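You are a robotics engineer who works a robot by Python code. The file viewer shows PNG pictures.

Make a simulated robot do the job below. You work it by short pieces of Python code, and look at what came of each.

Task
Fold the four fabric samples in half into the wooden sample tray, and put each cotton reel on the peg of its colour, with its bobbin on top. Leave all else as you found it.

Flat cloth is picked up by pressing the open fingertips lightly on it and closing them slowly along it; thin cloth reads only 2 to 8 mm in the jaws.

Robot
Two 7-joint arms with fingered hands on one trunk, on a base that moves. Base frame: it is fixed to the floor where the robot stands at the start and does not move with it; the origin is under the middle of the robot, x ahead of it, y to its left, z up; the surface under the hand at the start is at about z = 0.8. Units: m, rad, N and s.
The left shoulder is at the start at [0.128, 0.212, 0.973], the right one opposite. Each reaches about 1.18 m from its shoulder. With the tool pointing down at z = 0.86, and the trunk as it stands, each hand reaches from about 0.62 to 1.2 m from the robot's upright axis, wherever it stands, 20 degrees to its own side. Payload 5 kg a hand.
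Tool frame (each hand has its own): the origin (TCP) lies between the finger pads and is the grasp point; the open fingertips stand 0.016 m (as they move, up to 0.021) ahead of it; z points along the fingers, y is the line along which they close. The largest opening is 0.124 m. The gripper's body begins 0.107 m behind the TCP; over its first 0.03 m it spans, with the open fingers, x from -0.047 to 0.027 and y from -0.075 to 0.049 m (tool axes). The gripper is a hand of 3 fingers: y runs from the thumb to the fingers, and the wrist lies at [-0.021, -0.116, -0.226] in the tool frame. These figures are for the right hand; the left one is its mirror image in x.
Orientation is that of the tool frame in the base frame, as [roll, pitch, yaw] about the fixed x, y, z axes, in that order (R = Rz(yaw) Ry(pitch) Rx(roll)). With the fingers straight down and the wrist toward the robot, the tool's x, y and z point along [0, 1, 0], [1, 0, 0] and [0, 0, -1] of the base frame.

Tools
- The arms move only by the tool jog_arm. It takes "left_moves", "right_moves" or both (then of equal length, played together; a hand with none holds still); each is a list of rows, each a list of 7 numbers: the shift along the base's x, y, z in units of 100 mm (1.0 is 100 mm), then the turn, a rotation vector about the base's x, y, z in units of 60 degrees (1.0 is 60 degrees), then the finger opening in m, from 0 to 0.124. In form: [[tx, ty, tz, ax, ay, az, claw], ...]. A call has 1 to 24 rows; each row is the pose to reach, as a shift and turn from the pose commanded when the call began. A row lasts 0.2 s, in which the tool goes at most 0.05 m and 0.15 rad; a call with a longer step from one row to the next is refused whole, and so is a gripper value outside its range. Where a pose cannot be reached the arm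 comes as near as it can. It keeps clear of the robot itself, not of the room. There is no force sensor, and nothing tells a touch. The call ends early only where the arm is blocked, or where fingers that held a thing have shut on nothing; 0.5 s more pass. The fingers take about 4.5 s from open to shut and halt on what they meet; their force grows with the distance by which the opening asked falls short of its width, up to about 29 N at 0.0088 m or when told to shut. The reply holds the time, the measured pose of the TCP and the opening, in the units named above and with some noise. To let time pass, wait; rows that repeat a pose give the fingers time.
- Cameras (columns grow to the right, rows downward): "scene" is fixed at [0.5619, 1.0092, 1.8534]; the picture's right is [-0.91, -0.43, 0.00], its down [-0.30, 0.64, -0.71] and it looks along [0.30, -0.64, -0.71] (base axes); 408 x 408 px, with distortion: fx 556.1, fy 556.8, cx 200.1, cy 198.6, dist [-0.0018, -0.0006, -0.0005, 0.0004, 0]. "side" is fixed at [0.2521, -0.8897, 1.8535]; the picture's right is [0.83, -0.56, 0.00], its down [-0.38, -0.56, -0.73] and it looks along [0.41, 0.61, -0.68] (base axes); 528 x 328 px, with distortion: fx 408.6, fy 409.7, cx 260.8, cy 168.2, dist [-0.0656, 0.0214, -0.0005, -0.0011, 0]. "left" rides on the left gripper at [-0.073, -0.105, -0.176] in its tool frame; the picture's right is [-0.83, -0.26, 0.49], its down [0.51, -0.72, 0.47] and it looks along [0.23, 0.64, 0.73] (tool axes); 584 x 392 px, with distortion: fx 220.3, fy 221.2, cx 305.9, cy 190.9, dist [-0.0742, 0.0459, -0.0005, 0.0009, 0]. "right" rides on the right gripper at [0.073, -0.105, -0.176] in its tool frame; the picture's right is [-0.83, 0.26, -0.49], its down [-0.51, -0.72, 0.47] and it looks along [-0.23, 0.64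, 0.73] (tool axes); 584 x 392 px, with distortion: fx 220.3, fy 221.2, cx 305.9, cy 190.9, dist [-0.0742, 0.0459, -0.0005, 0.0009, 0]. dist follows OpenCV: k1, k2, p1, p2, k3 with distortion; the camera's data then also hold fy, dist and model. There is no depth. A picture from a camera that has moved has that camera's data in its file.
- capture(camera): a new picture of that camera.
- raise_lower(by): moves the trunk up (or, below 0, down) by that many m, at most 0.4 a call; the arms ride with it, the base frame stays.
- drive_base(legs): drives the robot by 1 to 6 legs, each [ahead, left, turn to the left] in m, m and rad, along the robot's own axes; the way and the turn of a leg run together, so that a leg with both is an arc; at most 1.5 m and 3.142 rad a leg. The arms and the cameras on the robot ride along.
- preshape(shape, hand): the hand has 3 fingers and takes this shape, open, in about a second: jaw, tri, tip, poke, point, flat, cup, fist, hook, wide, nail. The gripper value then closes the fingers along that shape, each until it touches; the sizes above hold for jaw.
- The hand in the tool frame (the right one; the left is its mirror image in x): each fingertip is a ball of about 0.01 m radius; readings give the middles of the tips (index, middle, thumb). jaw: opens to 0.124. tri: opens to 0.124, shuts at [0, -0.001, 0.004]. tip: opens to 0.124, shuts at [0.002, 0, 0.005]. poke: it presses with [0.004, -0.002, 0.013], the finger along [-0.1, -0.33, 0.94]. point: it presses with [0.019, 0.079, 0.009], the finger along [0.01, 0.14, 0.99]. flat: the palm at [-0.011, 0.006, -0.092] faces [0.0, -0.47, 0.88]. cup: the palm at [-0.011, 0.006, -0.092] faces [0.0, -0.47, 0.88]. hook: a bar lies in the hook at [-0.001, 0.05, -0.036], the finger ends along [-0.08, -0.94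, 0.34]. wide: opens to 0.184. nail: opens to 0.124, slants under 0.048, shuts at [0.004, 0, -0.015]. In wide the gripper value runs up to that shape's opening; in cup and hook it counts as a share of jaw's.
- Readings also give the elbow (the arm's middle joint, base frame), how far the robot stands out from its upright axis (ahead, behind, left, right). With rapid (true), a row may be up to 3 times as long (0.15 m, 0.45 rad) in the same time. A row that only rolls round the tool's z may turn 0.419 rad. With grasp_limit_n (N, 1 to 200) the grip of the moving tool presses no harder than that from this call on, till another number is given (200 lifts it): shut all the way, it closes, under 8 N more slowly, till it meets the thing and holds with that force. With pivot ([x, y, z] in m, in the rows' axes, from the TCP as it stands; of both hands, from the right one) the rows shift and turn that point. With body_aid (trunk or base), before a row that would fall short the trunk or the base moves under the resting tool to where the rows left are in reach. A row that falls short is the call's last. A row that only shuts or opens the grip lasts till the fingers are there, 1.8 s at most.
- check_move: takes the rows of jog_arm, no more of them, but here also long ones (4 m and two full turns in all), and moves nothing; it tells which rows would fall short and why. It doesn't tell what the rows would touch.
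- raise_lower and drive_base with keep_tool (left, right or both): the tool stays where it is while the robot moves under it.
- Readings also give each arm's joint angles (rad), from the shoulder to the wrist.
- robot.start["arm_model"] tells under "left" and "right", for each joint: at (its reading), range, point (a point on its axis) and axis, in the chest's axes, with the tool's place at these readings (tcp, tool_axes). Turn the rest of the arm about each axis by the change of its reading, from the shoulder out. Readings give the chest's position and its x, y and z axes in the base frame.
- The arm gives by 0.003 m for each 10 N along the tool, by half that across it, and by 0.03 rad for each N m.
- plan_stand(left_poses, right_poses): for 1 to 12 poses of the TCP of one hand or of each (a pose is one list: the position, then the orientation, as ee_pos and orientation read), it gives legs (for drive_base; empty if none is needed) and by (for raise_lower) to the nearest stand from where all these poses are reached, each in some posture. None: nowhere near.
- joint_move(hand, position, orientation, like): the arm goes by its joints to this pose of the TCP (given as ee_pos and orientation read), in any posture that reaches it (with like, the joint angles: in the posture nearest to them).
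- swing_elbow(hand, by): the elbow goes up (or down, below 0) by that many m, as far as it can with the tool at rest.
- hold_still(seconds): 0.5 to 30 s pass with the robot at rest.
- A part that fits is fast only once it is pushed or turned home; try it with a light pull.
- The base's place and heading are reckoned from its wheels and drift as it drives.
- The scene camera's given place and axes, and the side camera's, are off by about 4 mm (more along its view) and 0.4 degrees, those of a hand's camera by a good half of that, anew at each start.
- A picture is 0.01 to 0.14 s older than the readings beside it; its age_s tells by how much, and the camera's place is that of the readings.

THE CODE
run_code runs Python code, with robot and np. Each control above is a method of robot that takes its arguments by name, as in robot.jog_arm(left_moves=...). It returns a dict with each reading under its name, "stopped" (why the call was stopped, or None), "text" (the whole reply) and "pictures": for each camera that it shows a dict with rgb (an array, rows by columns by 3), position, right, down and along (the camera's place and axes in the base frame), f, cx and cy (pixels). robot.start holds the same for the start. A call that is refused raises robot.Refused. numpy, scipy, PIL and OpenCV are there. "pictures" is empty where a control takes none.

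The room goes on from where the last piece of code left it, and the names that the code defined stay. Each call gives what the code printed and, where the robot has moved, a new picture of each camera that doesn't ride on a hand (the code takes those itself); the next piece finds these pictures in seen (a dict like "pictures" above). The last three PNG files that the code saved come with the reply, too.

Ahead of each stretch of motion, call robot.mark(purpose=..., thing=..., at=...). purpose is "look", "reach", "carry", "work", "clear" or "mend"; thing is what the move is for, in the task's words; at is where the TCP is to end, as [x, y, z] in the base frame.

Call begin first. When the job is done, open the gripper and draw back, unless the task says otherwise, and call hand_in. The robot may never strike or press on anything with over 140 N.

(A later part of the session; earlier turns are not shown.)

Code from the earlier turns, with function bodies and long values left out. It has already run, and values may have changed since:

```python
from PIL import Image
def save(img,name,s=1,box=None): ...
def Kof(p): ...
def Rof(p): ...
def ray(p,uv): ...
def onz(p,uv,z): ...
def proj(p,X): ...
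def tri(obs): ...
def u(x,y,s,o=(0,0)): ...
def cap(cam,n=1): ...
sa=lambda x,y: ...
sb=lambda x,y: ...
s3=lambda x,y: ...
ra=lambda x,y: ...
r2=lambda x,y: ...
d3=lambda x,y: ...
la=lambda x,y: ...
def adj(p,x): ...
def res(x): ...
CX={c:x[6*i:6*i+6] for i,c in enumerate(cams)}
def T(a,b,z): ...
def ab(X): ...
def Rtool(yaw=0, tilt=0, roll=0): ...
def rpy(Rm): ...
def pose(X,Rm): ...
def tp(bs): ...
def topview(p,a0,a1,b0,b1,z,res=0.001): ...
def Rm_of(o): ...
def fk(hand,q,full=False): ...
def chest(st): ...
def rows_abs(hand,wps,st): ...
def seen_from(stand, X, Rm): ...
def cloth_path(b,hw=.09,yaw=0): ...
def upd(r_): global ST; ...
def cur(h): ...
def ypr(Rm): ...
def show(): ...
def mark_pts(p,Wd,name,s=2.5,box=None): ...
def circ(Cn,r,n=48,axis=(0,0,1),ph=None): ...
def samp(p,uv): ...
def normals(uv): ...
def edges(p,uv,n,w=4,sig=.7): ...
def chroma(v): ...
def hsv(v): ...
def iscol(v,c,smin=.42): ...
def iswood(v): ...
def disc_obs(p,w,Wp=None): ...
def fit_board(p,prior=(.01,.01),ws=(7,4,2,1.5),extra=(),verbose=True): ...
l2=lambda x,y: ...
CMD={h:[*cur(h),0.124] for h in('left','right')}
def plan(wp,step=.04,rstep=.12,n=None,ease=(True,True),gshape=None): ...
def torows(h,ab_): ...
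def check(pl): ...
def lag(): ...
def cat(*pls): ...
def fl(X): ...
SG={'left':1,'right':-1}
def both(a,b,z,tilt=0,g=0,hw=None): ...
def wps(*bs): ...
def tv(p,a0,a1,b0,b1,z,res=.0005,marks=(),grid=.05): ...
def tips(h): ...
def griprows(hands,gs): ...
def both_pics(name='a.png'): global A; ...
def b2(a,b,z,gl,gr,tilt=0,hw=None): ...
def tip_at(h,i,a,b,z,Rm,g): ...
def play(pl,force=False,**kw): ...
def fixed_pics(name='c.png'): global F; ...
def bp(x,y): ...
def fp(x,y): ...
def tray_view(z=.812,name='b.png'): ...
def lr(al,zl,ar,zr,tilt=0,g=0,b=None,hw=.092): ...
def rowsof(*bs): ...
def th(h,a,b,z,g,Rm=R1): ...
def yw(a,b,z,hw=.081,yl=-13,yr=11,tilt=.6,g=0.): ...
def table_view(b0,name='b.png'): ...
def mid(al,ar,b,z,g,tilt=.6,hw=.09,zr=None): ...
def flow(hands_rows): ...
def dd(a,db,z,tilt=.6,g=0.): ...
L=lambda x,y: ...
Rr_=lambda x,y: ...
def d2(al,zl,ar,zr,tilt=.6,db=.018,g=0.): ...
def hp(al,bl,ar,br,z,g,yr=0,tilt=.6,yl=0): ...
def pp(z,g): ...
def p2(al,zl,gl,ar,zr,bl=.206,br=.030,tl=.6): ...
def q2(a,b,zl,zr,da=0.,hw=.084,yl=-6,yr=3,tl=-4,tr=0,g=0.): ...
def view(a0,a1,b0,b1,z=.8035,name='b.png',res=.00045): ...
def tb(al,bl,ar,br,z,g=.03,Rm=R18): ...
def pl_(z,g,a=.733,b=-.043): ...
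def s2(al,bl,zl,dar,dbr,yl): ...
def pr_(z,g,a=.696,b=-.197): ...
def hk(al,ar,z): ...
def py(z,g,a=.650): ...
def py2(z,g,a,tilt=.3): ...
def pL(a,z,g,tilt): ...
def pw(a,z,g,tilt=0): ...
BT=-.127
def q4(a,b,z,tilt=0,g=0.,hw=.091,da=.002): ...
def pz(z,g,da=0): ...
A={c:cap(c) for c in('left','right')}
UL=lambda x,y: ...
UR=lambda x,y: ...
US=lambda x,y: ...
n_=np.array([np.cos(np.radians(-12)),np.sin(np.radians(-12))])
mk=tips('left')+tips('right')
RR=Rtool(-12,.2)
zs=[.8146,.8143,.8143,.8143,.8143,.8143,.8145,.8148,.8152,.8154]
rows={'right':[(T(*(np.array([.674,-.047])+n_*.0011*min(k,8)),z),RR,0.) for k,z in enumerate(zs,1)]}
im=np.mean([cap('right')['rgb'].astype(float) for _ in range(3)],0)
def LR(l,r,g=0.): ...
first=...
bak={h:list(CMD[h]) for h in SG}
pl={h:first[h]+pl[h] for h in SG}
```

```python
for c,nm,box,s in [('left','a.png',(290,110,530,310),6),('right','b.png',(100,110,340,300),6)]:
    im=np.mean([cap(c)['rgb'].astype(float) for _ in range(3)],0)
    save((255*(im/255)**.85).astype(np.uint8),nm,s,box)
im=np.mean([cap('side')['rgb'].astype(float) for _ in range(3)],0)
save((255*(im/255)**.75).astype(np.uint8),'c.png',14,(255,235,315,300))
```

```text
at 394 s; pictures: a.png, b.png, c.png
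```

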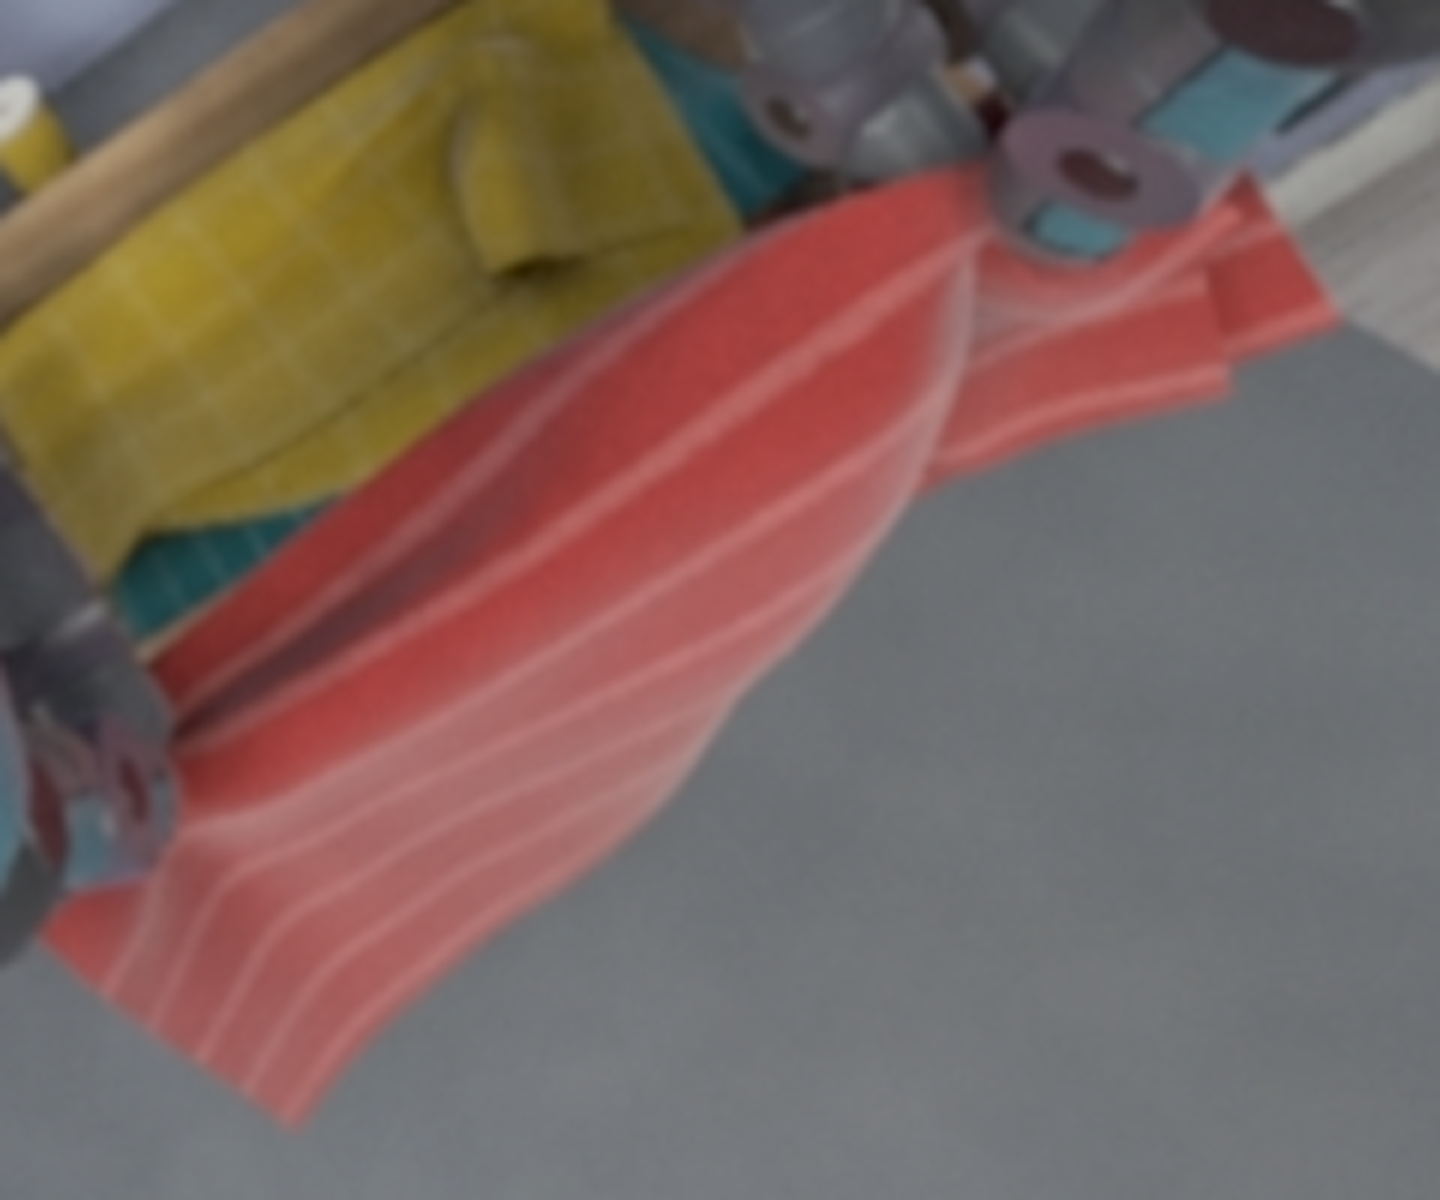

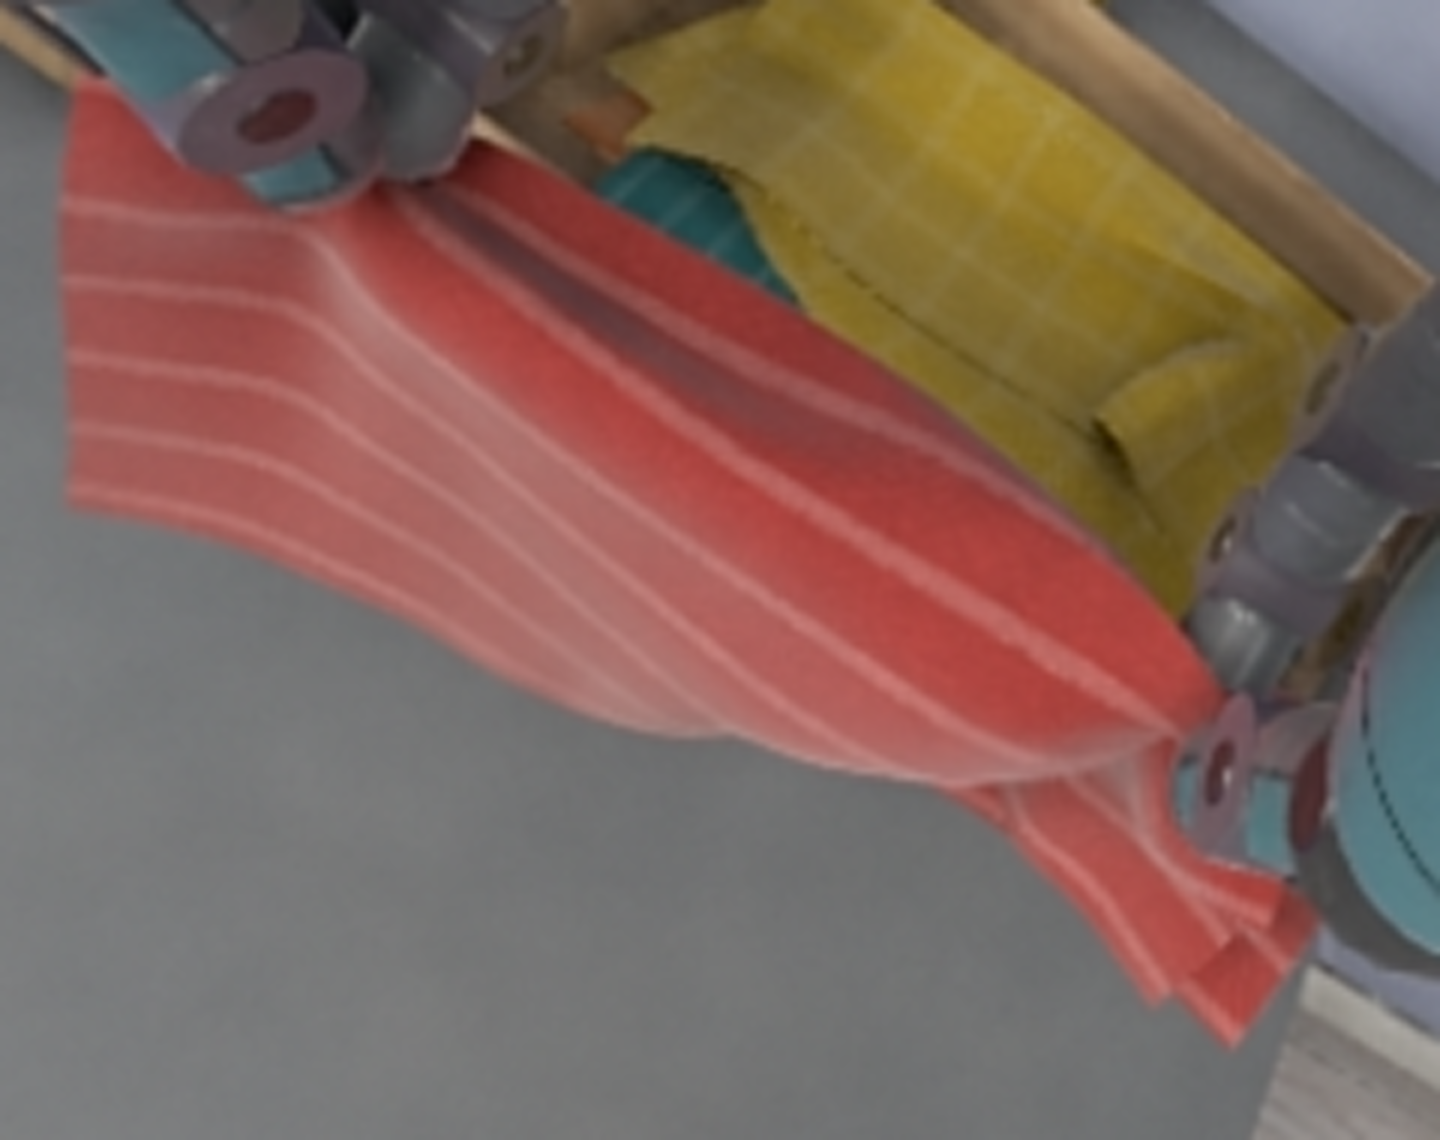

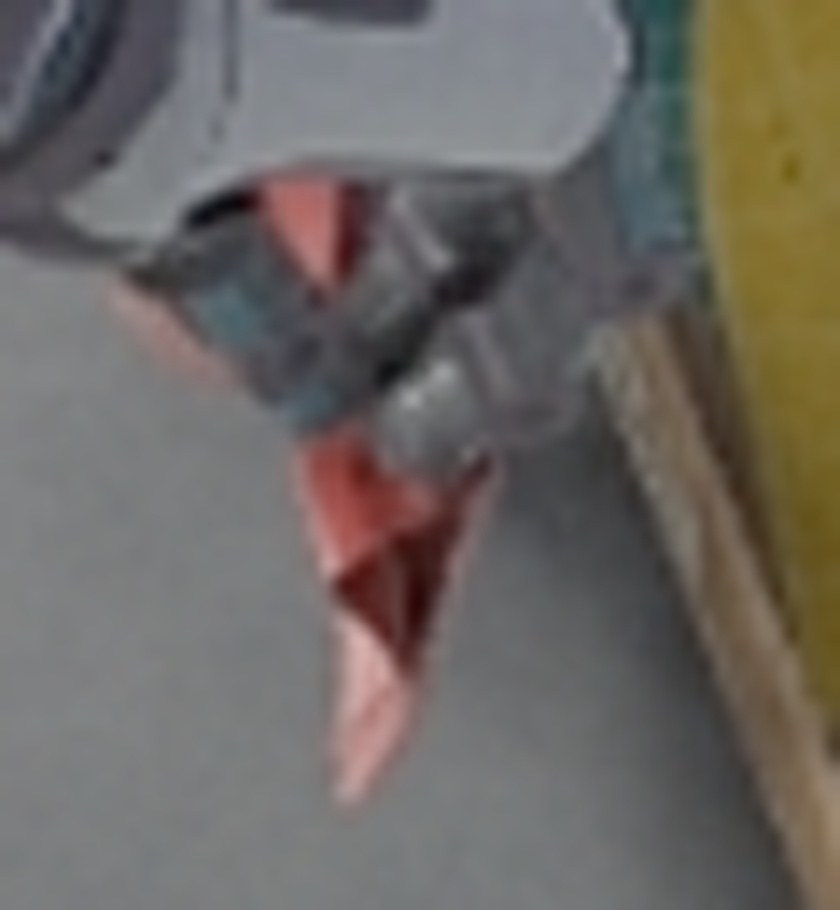

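```python
def q5(a,z,tilt,g=0.,bl=-.038,sep=.172): return LR((a+.002,bl,z,-5,tilt),(a-.002,bl-sep,z,5,tilt),g)
pl=plan(wps(q5(.78,.94,0),q5(.855,.908,-3),q5(.912,.882,-7),q5(.953,.868,-10)),step=.022)
print(len(pl['left']),check(pl))
try: play(pl)
except RuntimeError as e: print(e)
show()
both_pics(); tray_view(.84); fixed_pics()
```

```text
13 every row is in reach
left abz [ 0.9544 -0.0381  0.8657] yaw,tilt,roll [-5.42 -9.77 -0.11] grip 0.0 elbow [0.589 0.317 1.046] q [2.459, -0.166, -1.515, 0.75, 1.306, -1.381, 0.838]
    tips [[-0.0051, 0.0073, 0.003], [0.0146, 0.0037, 0.006], [-0.0005, -0.0063, 0.0017]]
right abz [ 0.9514 -0.2094  0.8667] yaw,tilt,roll [  4.95 -10.    -0.17] grip 0.0059 elbow [ 0.46  -0.34   1.008] q [2.395, 0.883, -1.414, 1.204, 1.431, -1.347, 0.237]
    tips [[0.0107, 0.0201, 0.0036], [-0.0161, 0.0137, 0.0034], [0.0008, 0.0016, 0.0001]]
t 400.1 stopped None base [0.0687, 0.2061, -0.299] chest [0.1731, 0.1746, 0.9846]
at 400 s; pictures: scene, side, a.png, b.png, c.png
```

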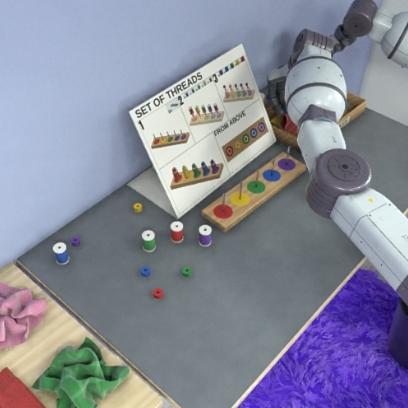

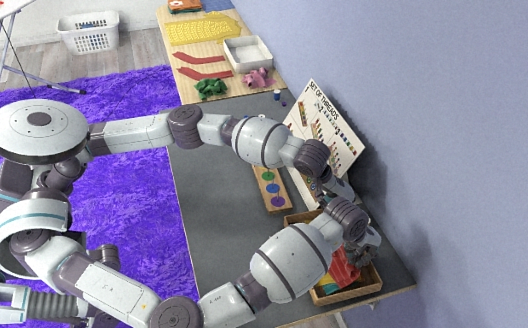

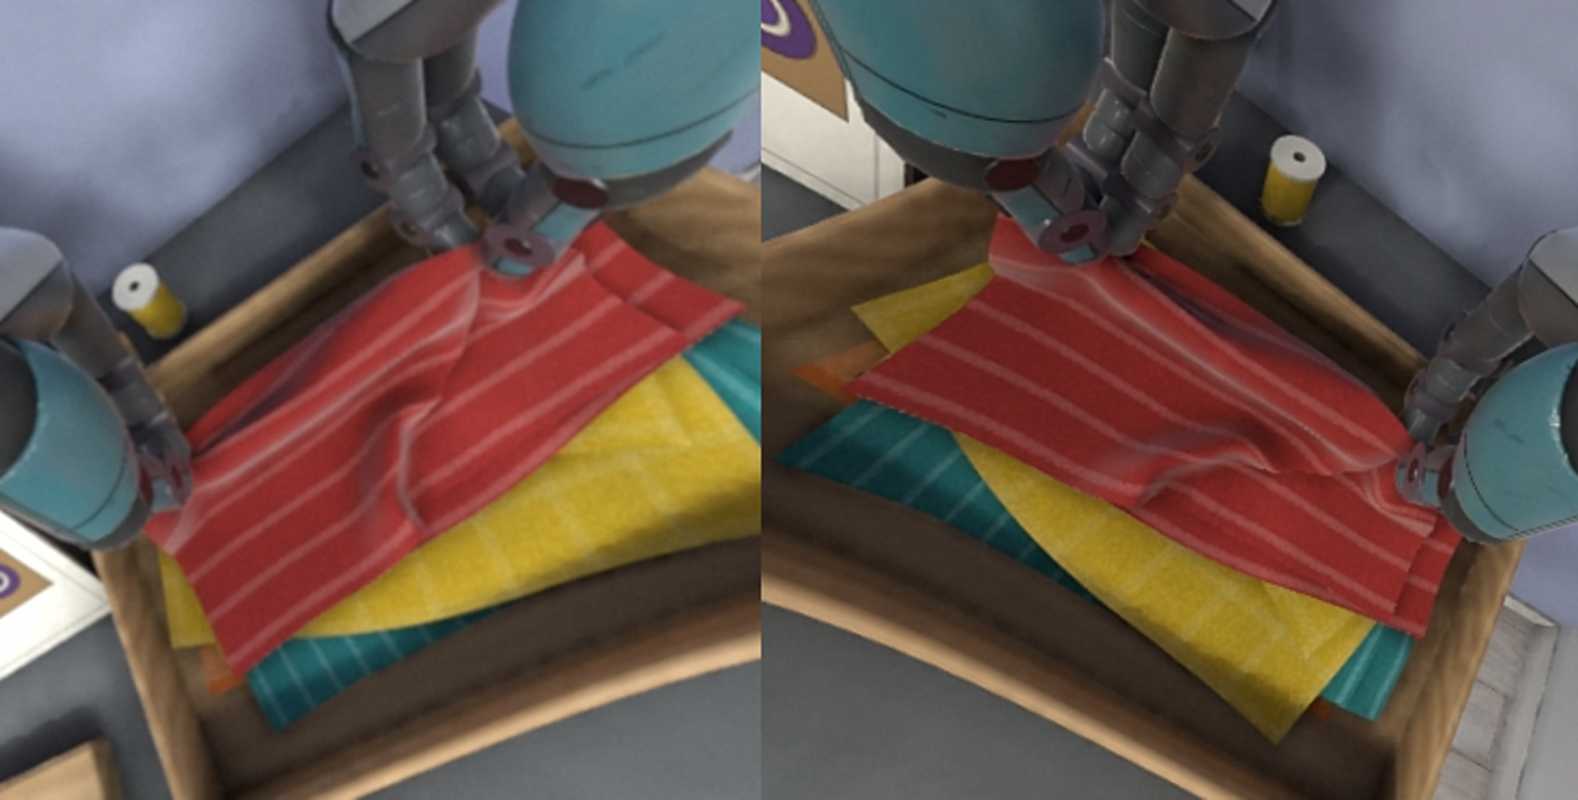

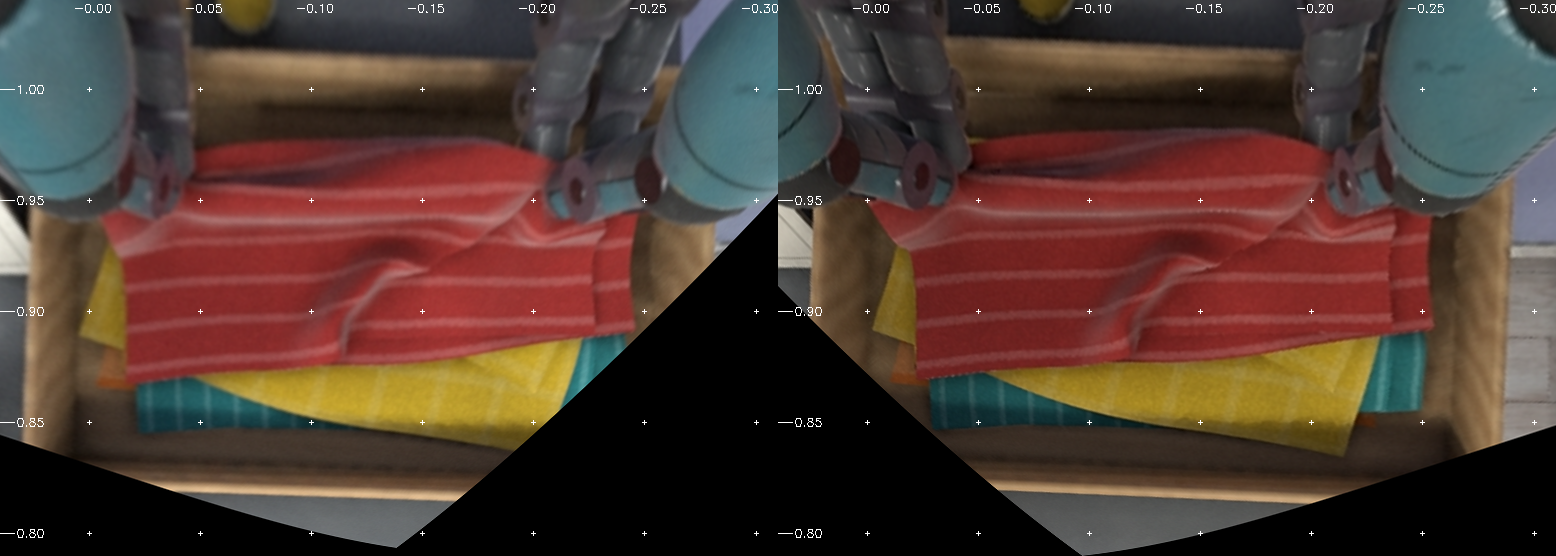

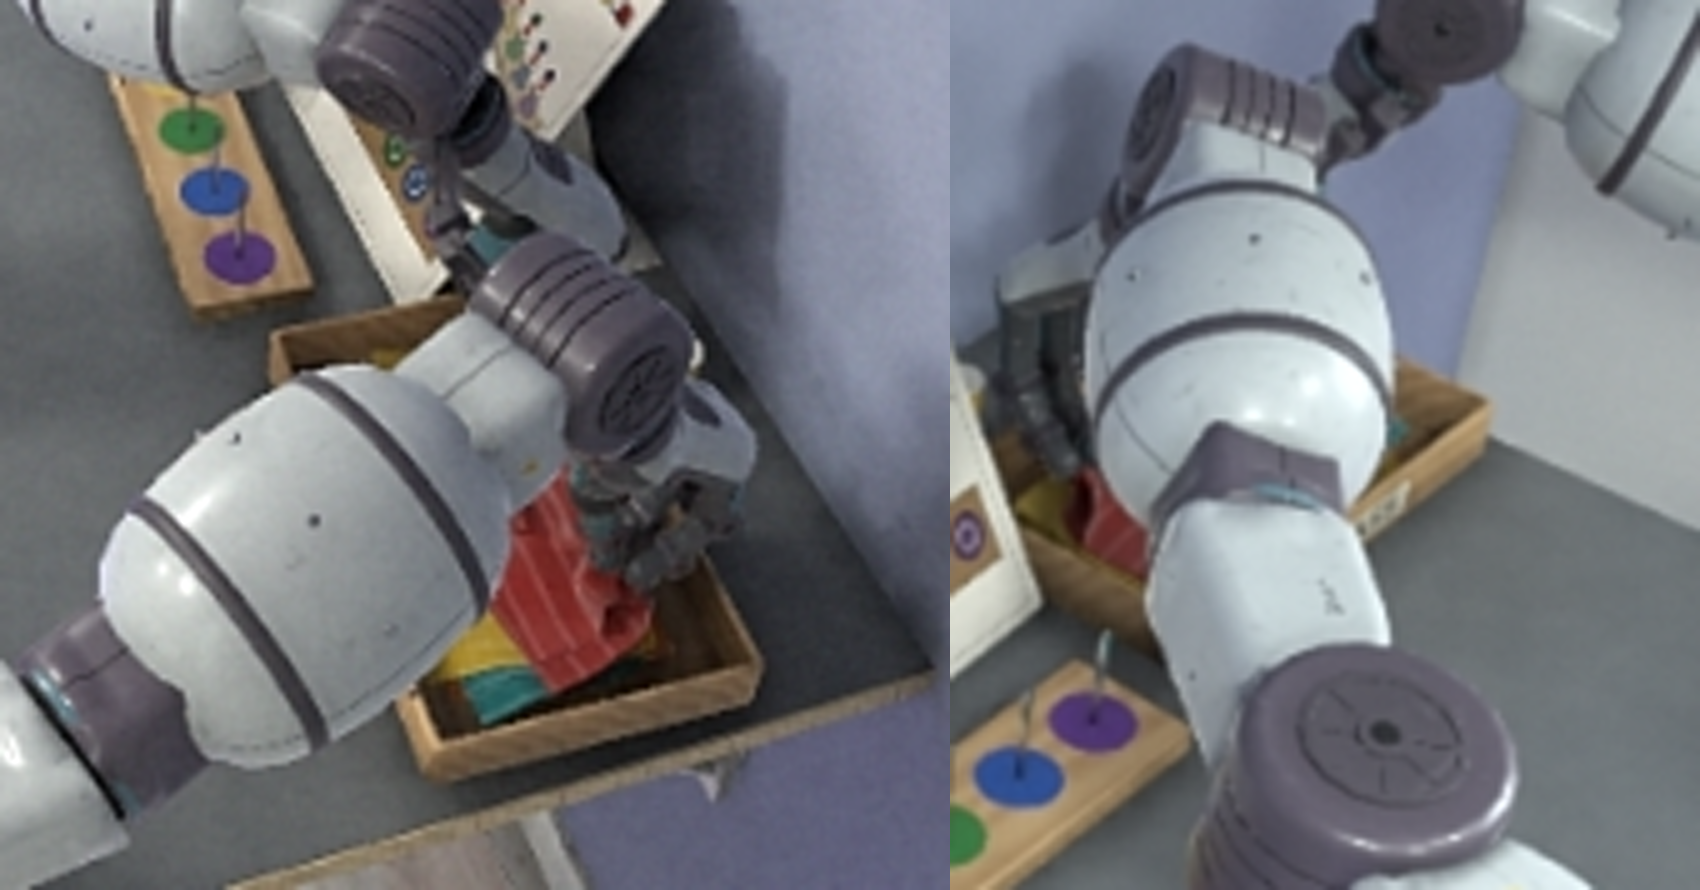

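```python
robot.mark(purpose="clear",thing="red fabric sample",at=T(.92,BT,.93).tolist())
rows=rowsof(*[q5(.953+.001*k,.868+.0008*k,-10,.024) for k in range(1,6)],q5(.959,.878,-10,.024),q5(.958,.89,-9.5,.024),q5(.952,.905,-8.5,.024),q5(.94,.918,-7,.024),q5(.928,.926,-6,.024))
try: play(rows)
except RuntimeError as e: print(e)
show()
both_pics(); tray_view(.84); fixed_pics()
```

```text
left abz [ 0.929  -0.0384  0.9232] yaw,tilt,roll [-5.02 -5.99  0.11] grip 0.0238 elbow [0.587 0.347 1.083] q [2.531, -0.103, -1.518, 0.916, 1.299, -1.412, 0.946]
    tips [[-0.0091, 0.0215, 0.0046], [0.0151, 0.0226, 0.0053], [0.0002, -0.0233, 0.0036]]
right abz [ 0.9266 -0.21    0.9239] yaw,tilt,roll [ 4.84 -6.22 -0.23] grip 0.0241 elbow [ 0.433 -0.361  1.027] q [2.457, 0.948, -1.405, 1.314, 1.429, -1.361, 0.286]
    tips [[0.0071, 0.022, 0.0051], [-0.0147, 0.0226, 0.0042], [-0.0001, -0.0232, 0.0029]]
t 402.7 stopped None base [0.0686, 0.2061, -0.299] chest [0.1727, 0.1746, 0.9865]
at 403 s; pictures: scene, side, a.png, b.png, c.png
```

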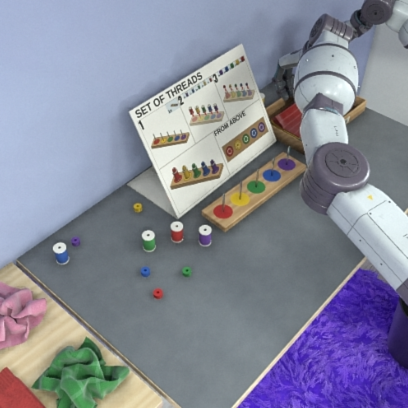

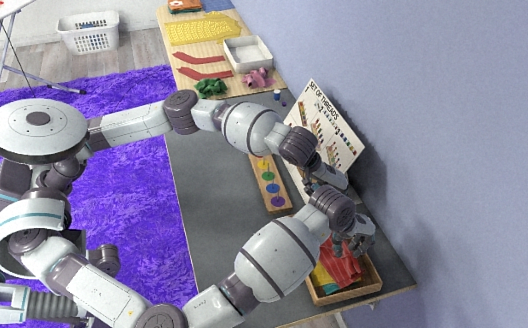

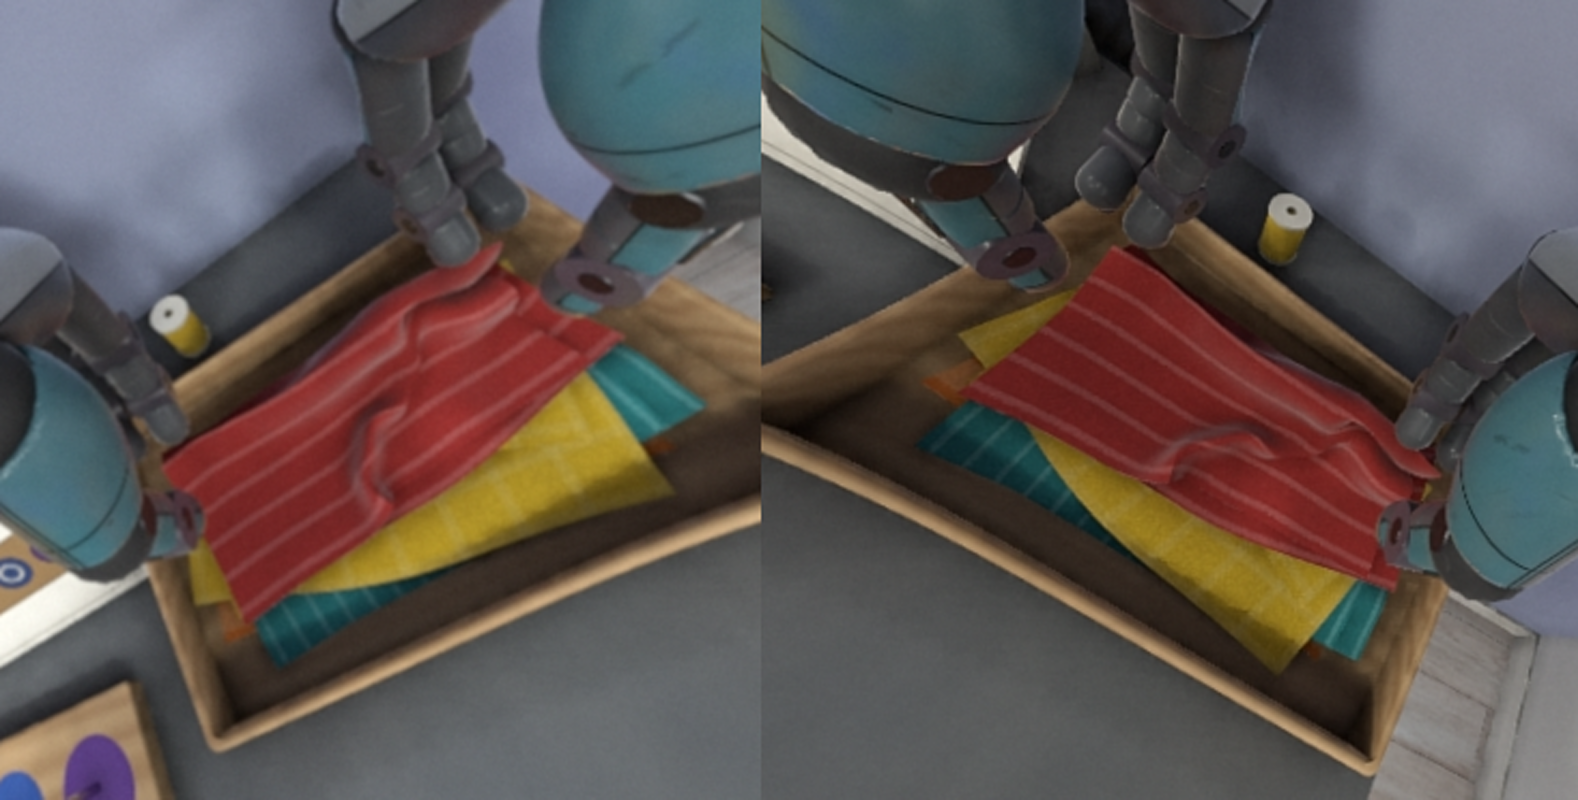

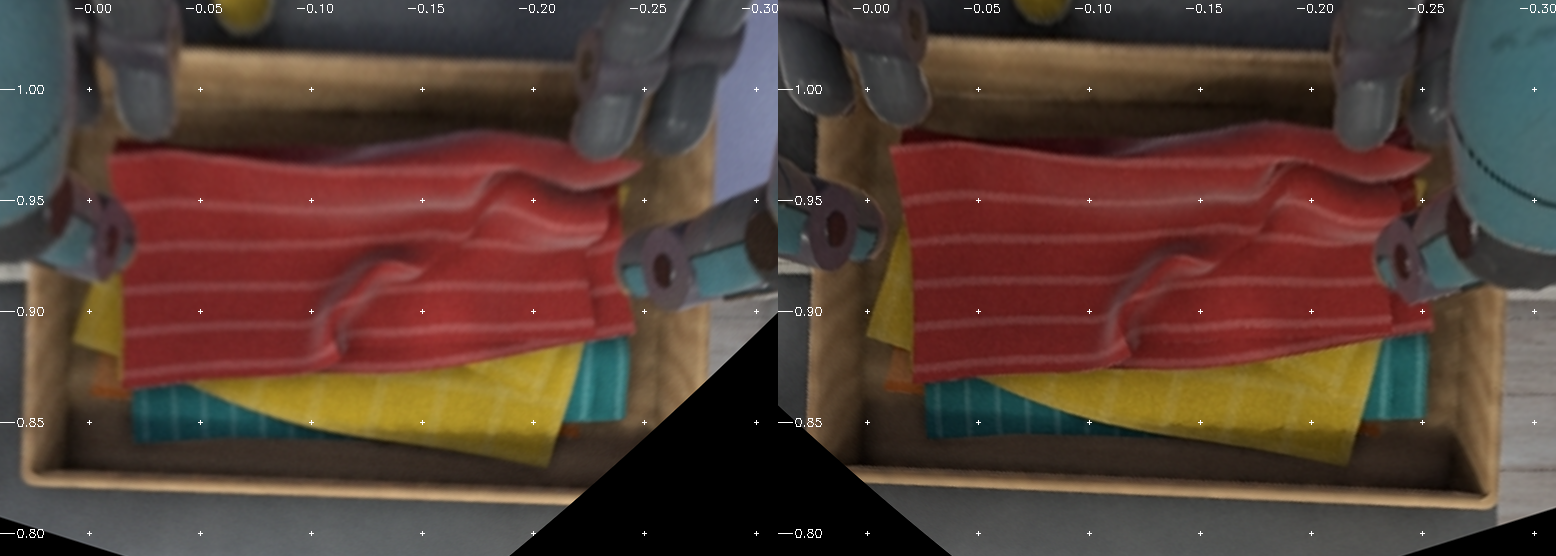

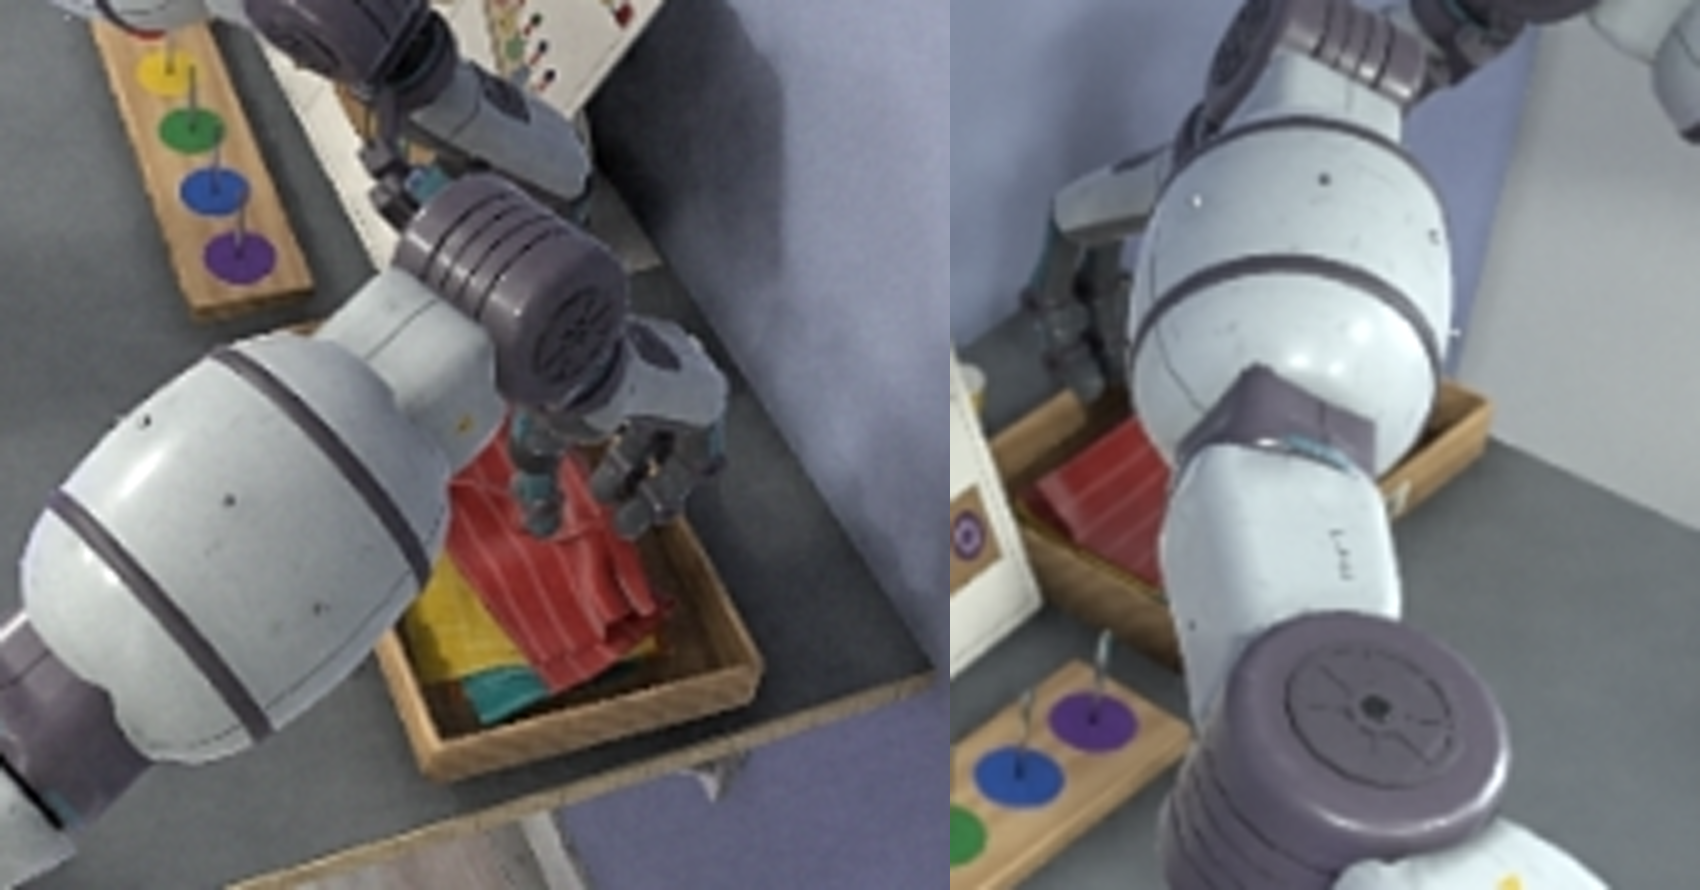

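```python
def avg(c,n=4):
    ps=[cap(c) for _ in range(n)]; p=dict(ps[0]); p['rgb']=np.mean([q['rgb'].astype(float) for q in ps],0).round().astype(np.uint8); return p
def gam(im,g=.75): return (255*(im/255.)**g).astype(np.uint8)
A={c:avg(c) for c in('left','right')}; F={c:adj(avg(c),CX[c]) for c in('side','scene')}
save(gam(A['left']['rgb']),'a.png',8,(380,115,540,240))
save(gam(A['right']['rgb']),'b.png',8,(180,160,330,310))
save(gam(F['side']['rgb']),'c.png',18,(310,245,375,300))
```

```text
at 403 s; pictures: a.png, b.png, c.png
```

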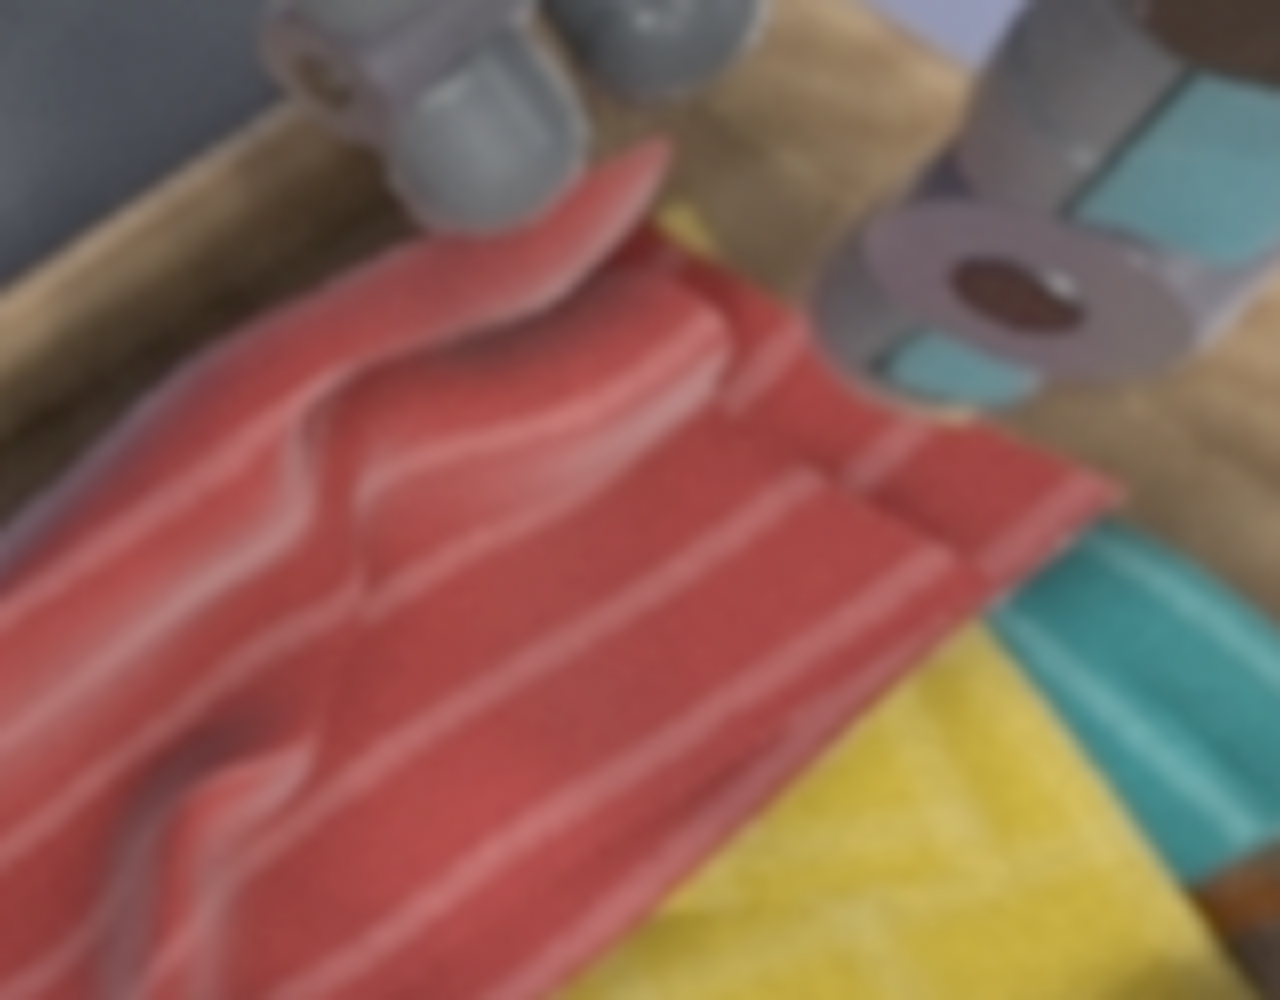

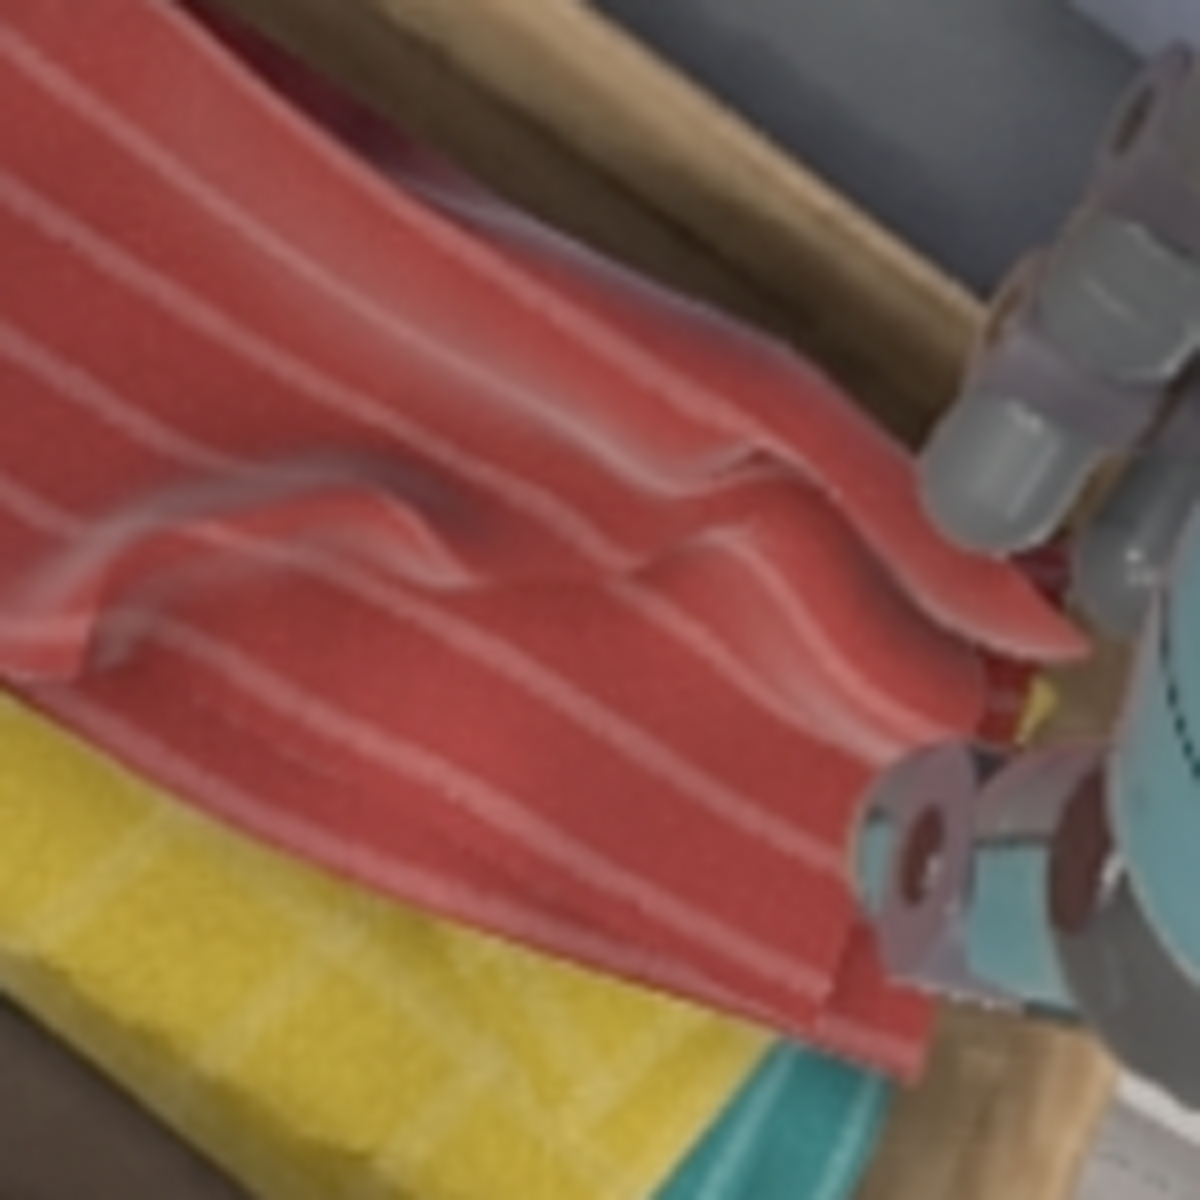

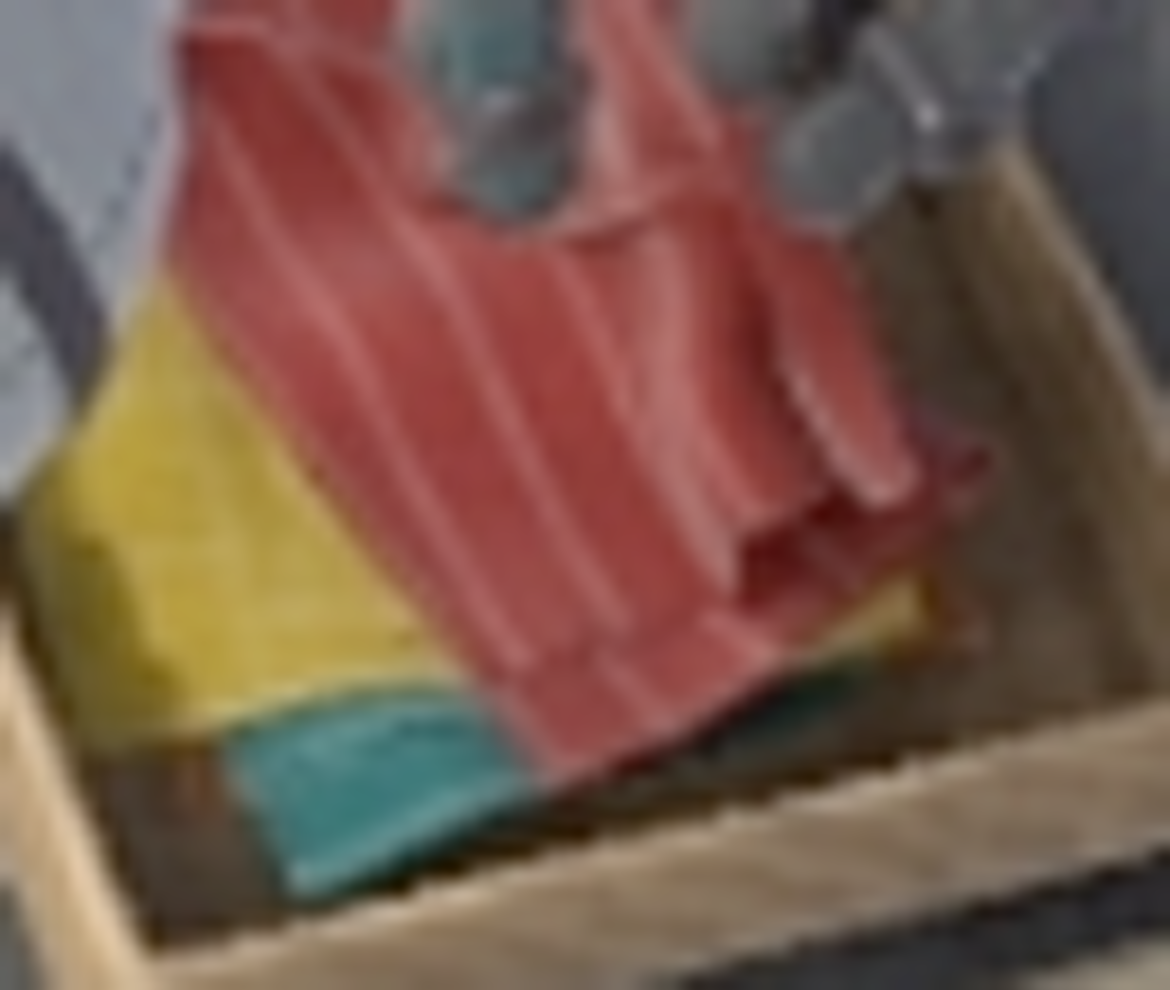

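```python
UL=lambda x,y:(A['left'],u(x,y,8,(380,115))); UR=lambda x,y:(A['right'],u(x,y,8,(180,160))); US=lambda x,y:(F['side'],u(x,y,18,(310,245)))
for nm,o in [('ridge6 end',[UR(1090,650),US(880,505)]),('ridge6 end L',[UL(672,138),US(880,505)]),('far corner',[UR(915,1085),US(550,785)]),('near corner',[UR(820,1030),US(500,700)]),('ridge4 end',[UL(725,315),US(745,530)]),('fold end',[UR(1075,545),US(985,460)]),('yellow end',[UR(1055,680),US(920,625)])]:
    X,e=tri(o); print(nm,ab(X).round(4),e)
```

```text
ridge6 end [ 0.9564 -0.2457  0.8587] [array([-1.3,  2.3]), array([ 1. , -0.6])]
ridge6 end L [ 0.9578 -0.2426  0.8521] [array([1.2, 1.3]), array([ 0.6, -0.3])]
far corner [ 0.894  -0.2603  0.8272] [array([ 0.1, -0.1]), array([-0.1,  0. ])]
near corner [ 0.8942 -0.2426  0.8244] [array([-0.1,  0.1]), array([ 0.1, -0. ])]
ridge4 end [ 0.9384 -0.2341  0.8394] [array([-0.1, -0.1]), array([-0.1,  0. ])]
fold end [ 0.9779 -0.2393  0.8504] [array([-0.5,  1. ]), array([ 0.4, -0.3])]
yellow end [ 0.9633 -0.2533  0.8307] [array([-0.6,  1.1]), array([ 0.5, -0.3])]
at 403 s; pictures: none, as the robot has not moved
```

```python
Image.fromarray(np.hstack([tv(A[c],.97,1.17,-.31,.06,.8025,res=.0005) for c in('left','right')])).save('a.png')
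save(np.hstack([gam(A['left']['rgb'][145:200,285:340]),gam(A['right']['rgb'][100:155,218:273])]),'b.png',14)
Image.fromarray(np.hstack([tv(F[c],.97,1.17,-.31,.06,.8025,res=.0005) for c in('side',)])).save('c.png')
```

```text
at 403 s; pictures: a.png, b.png, c.png
```

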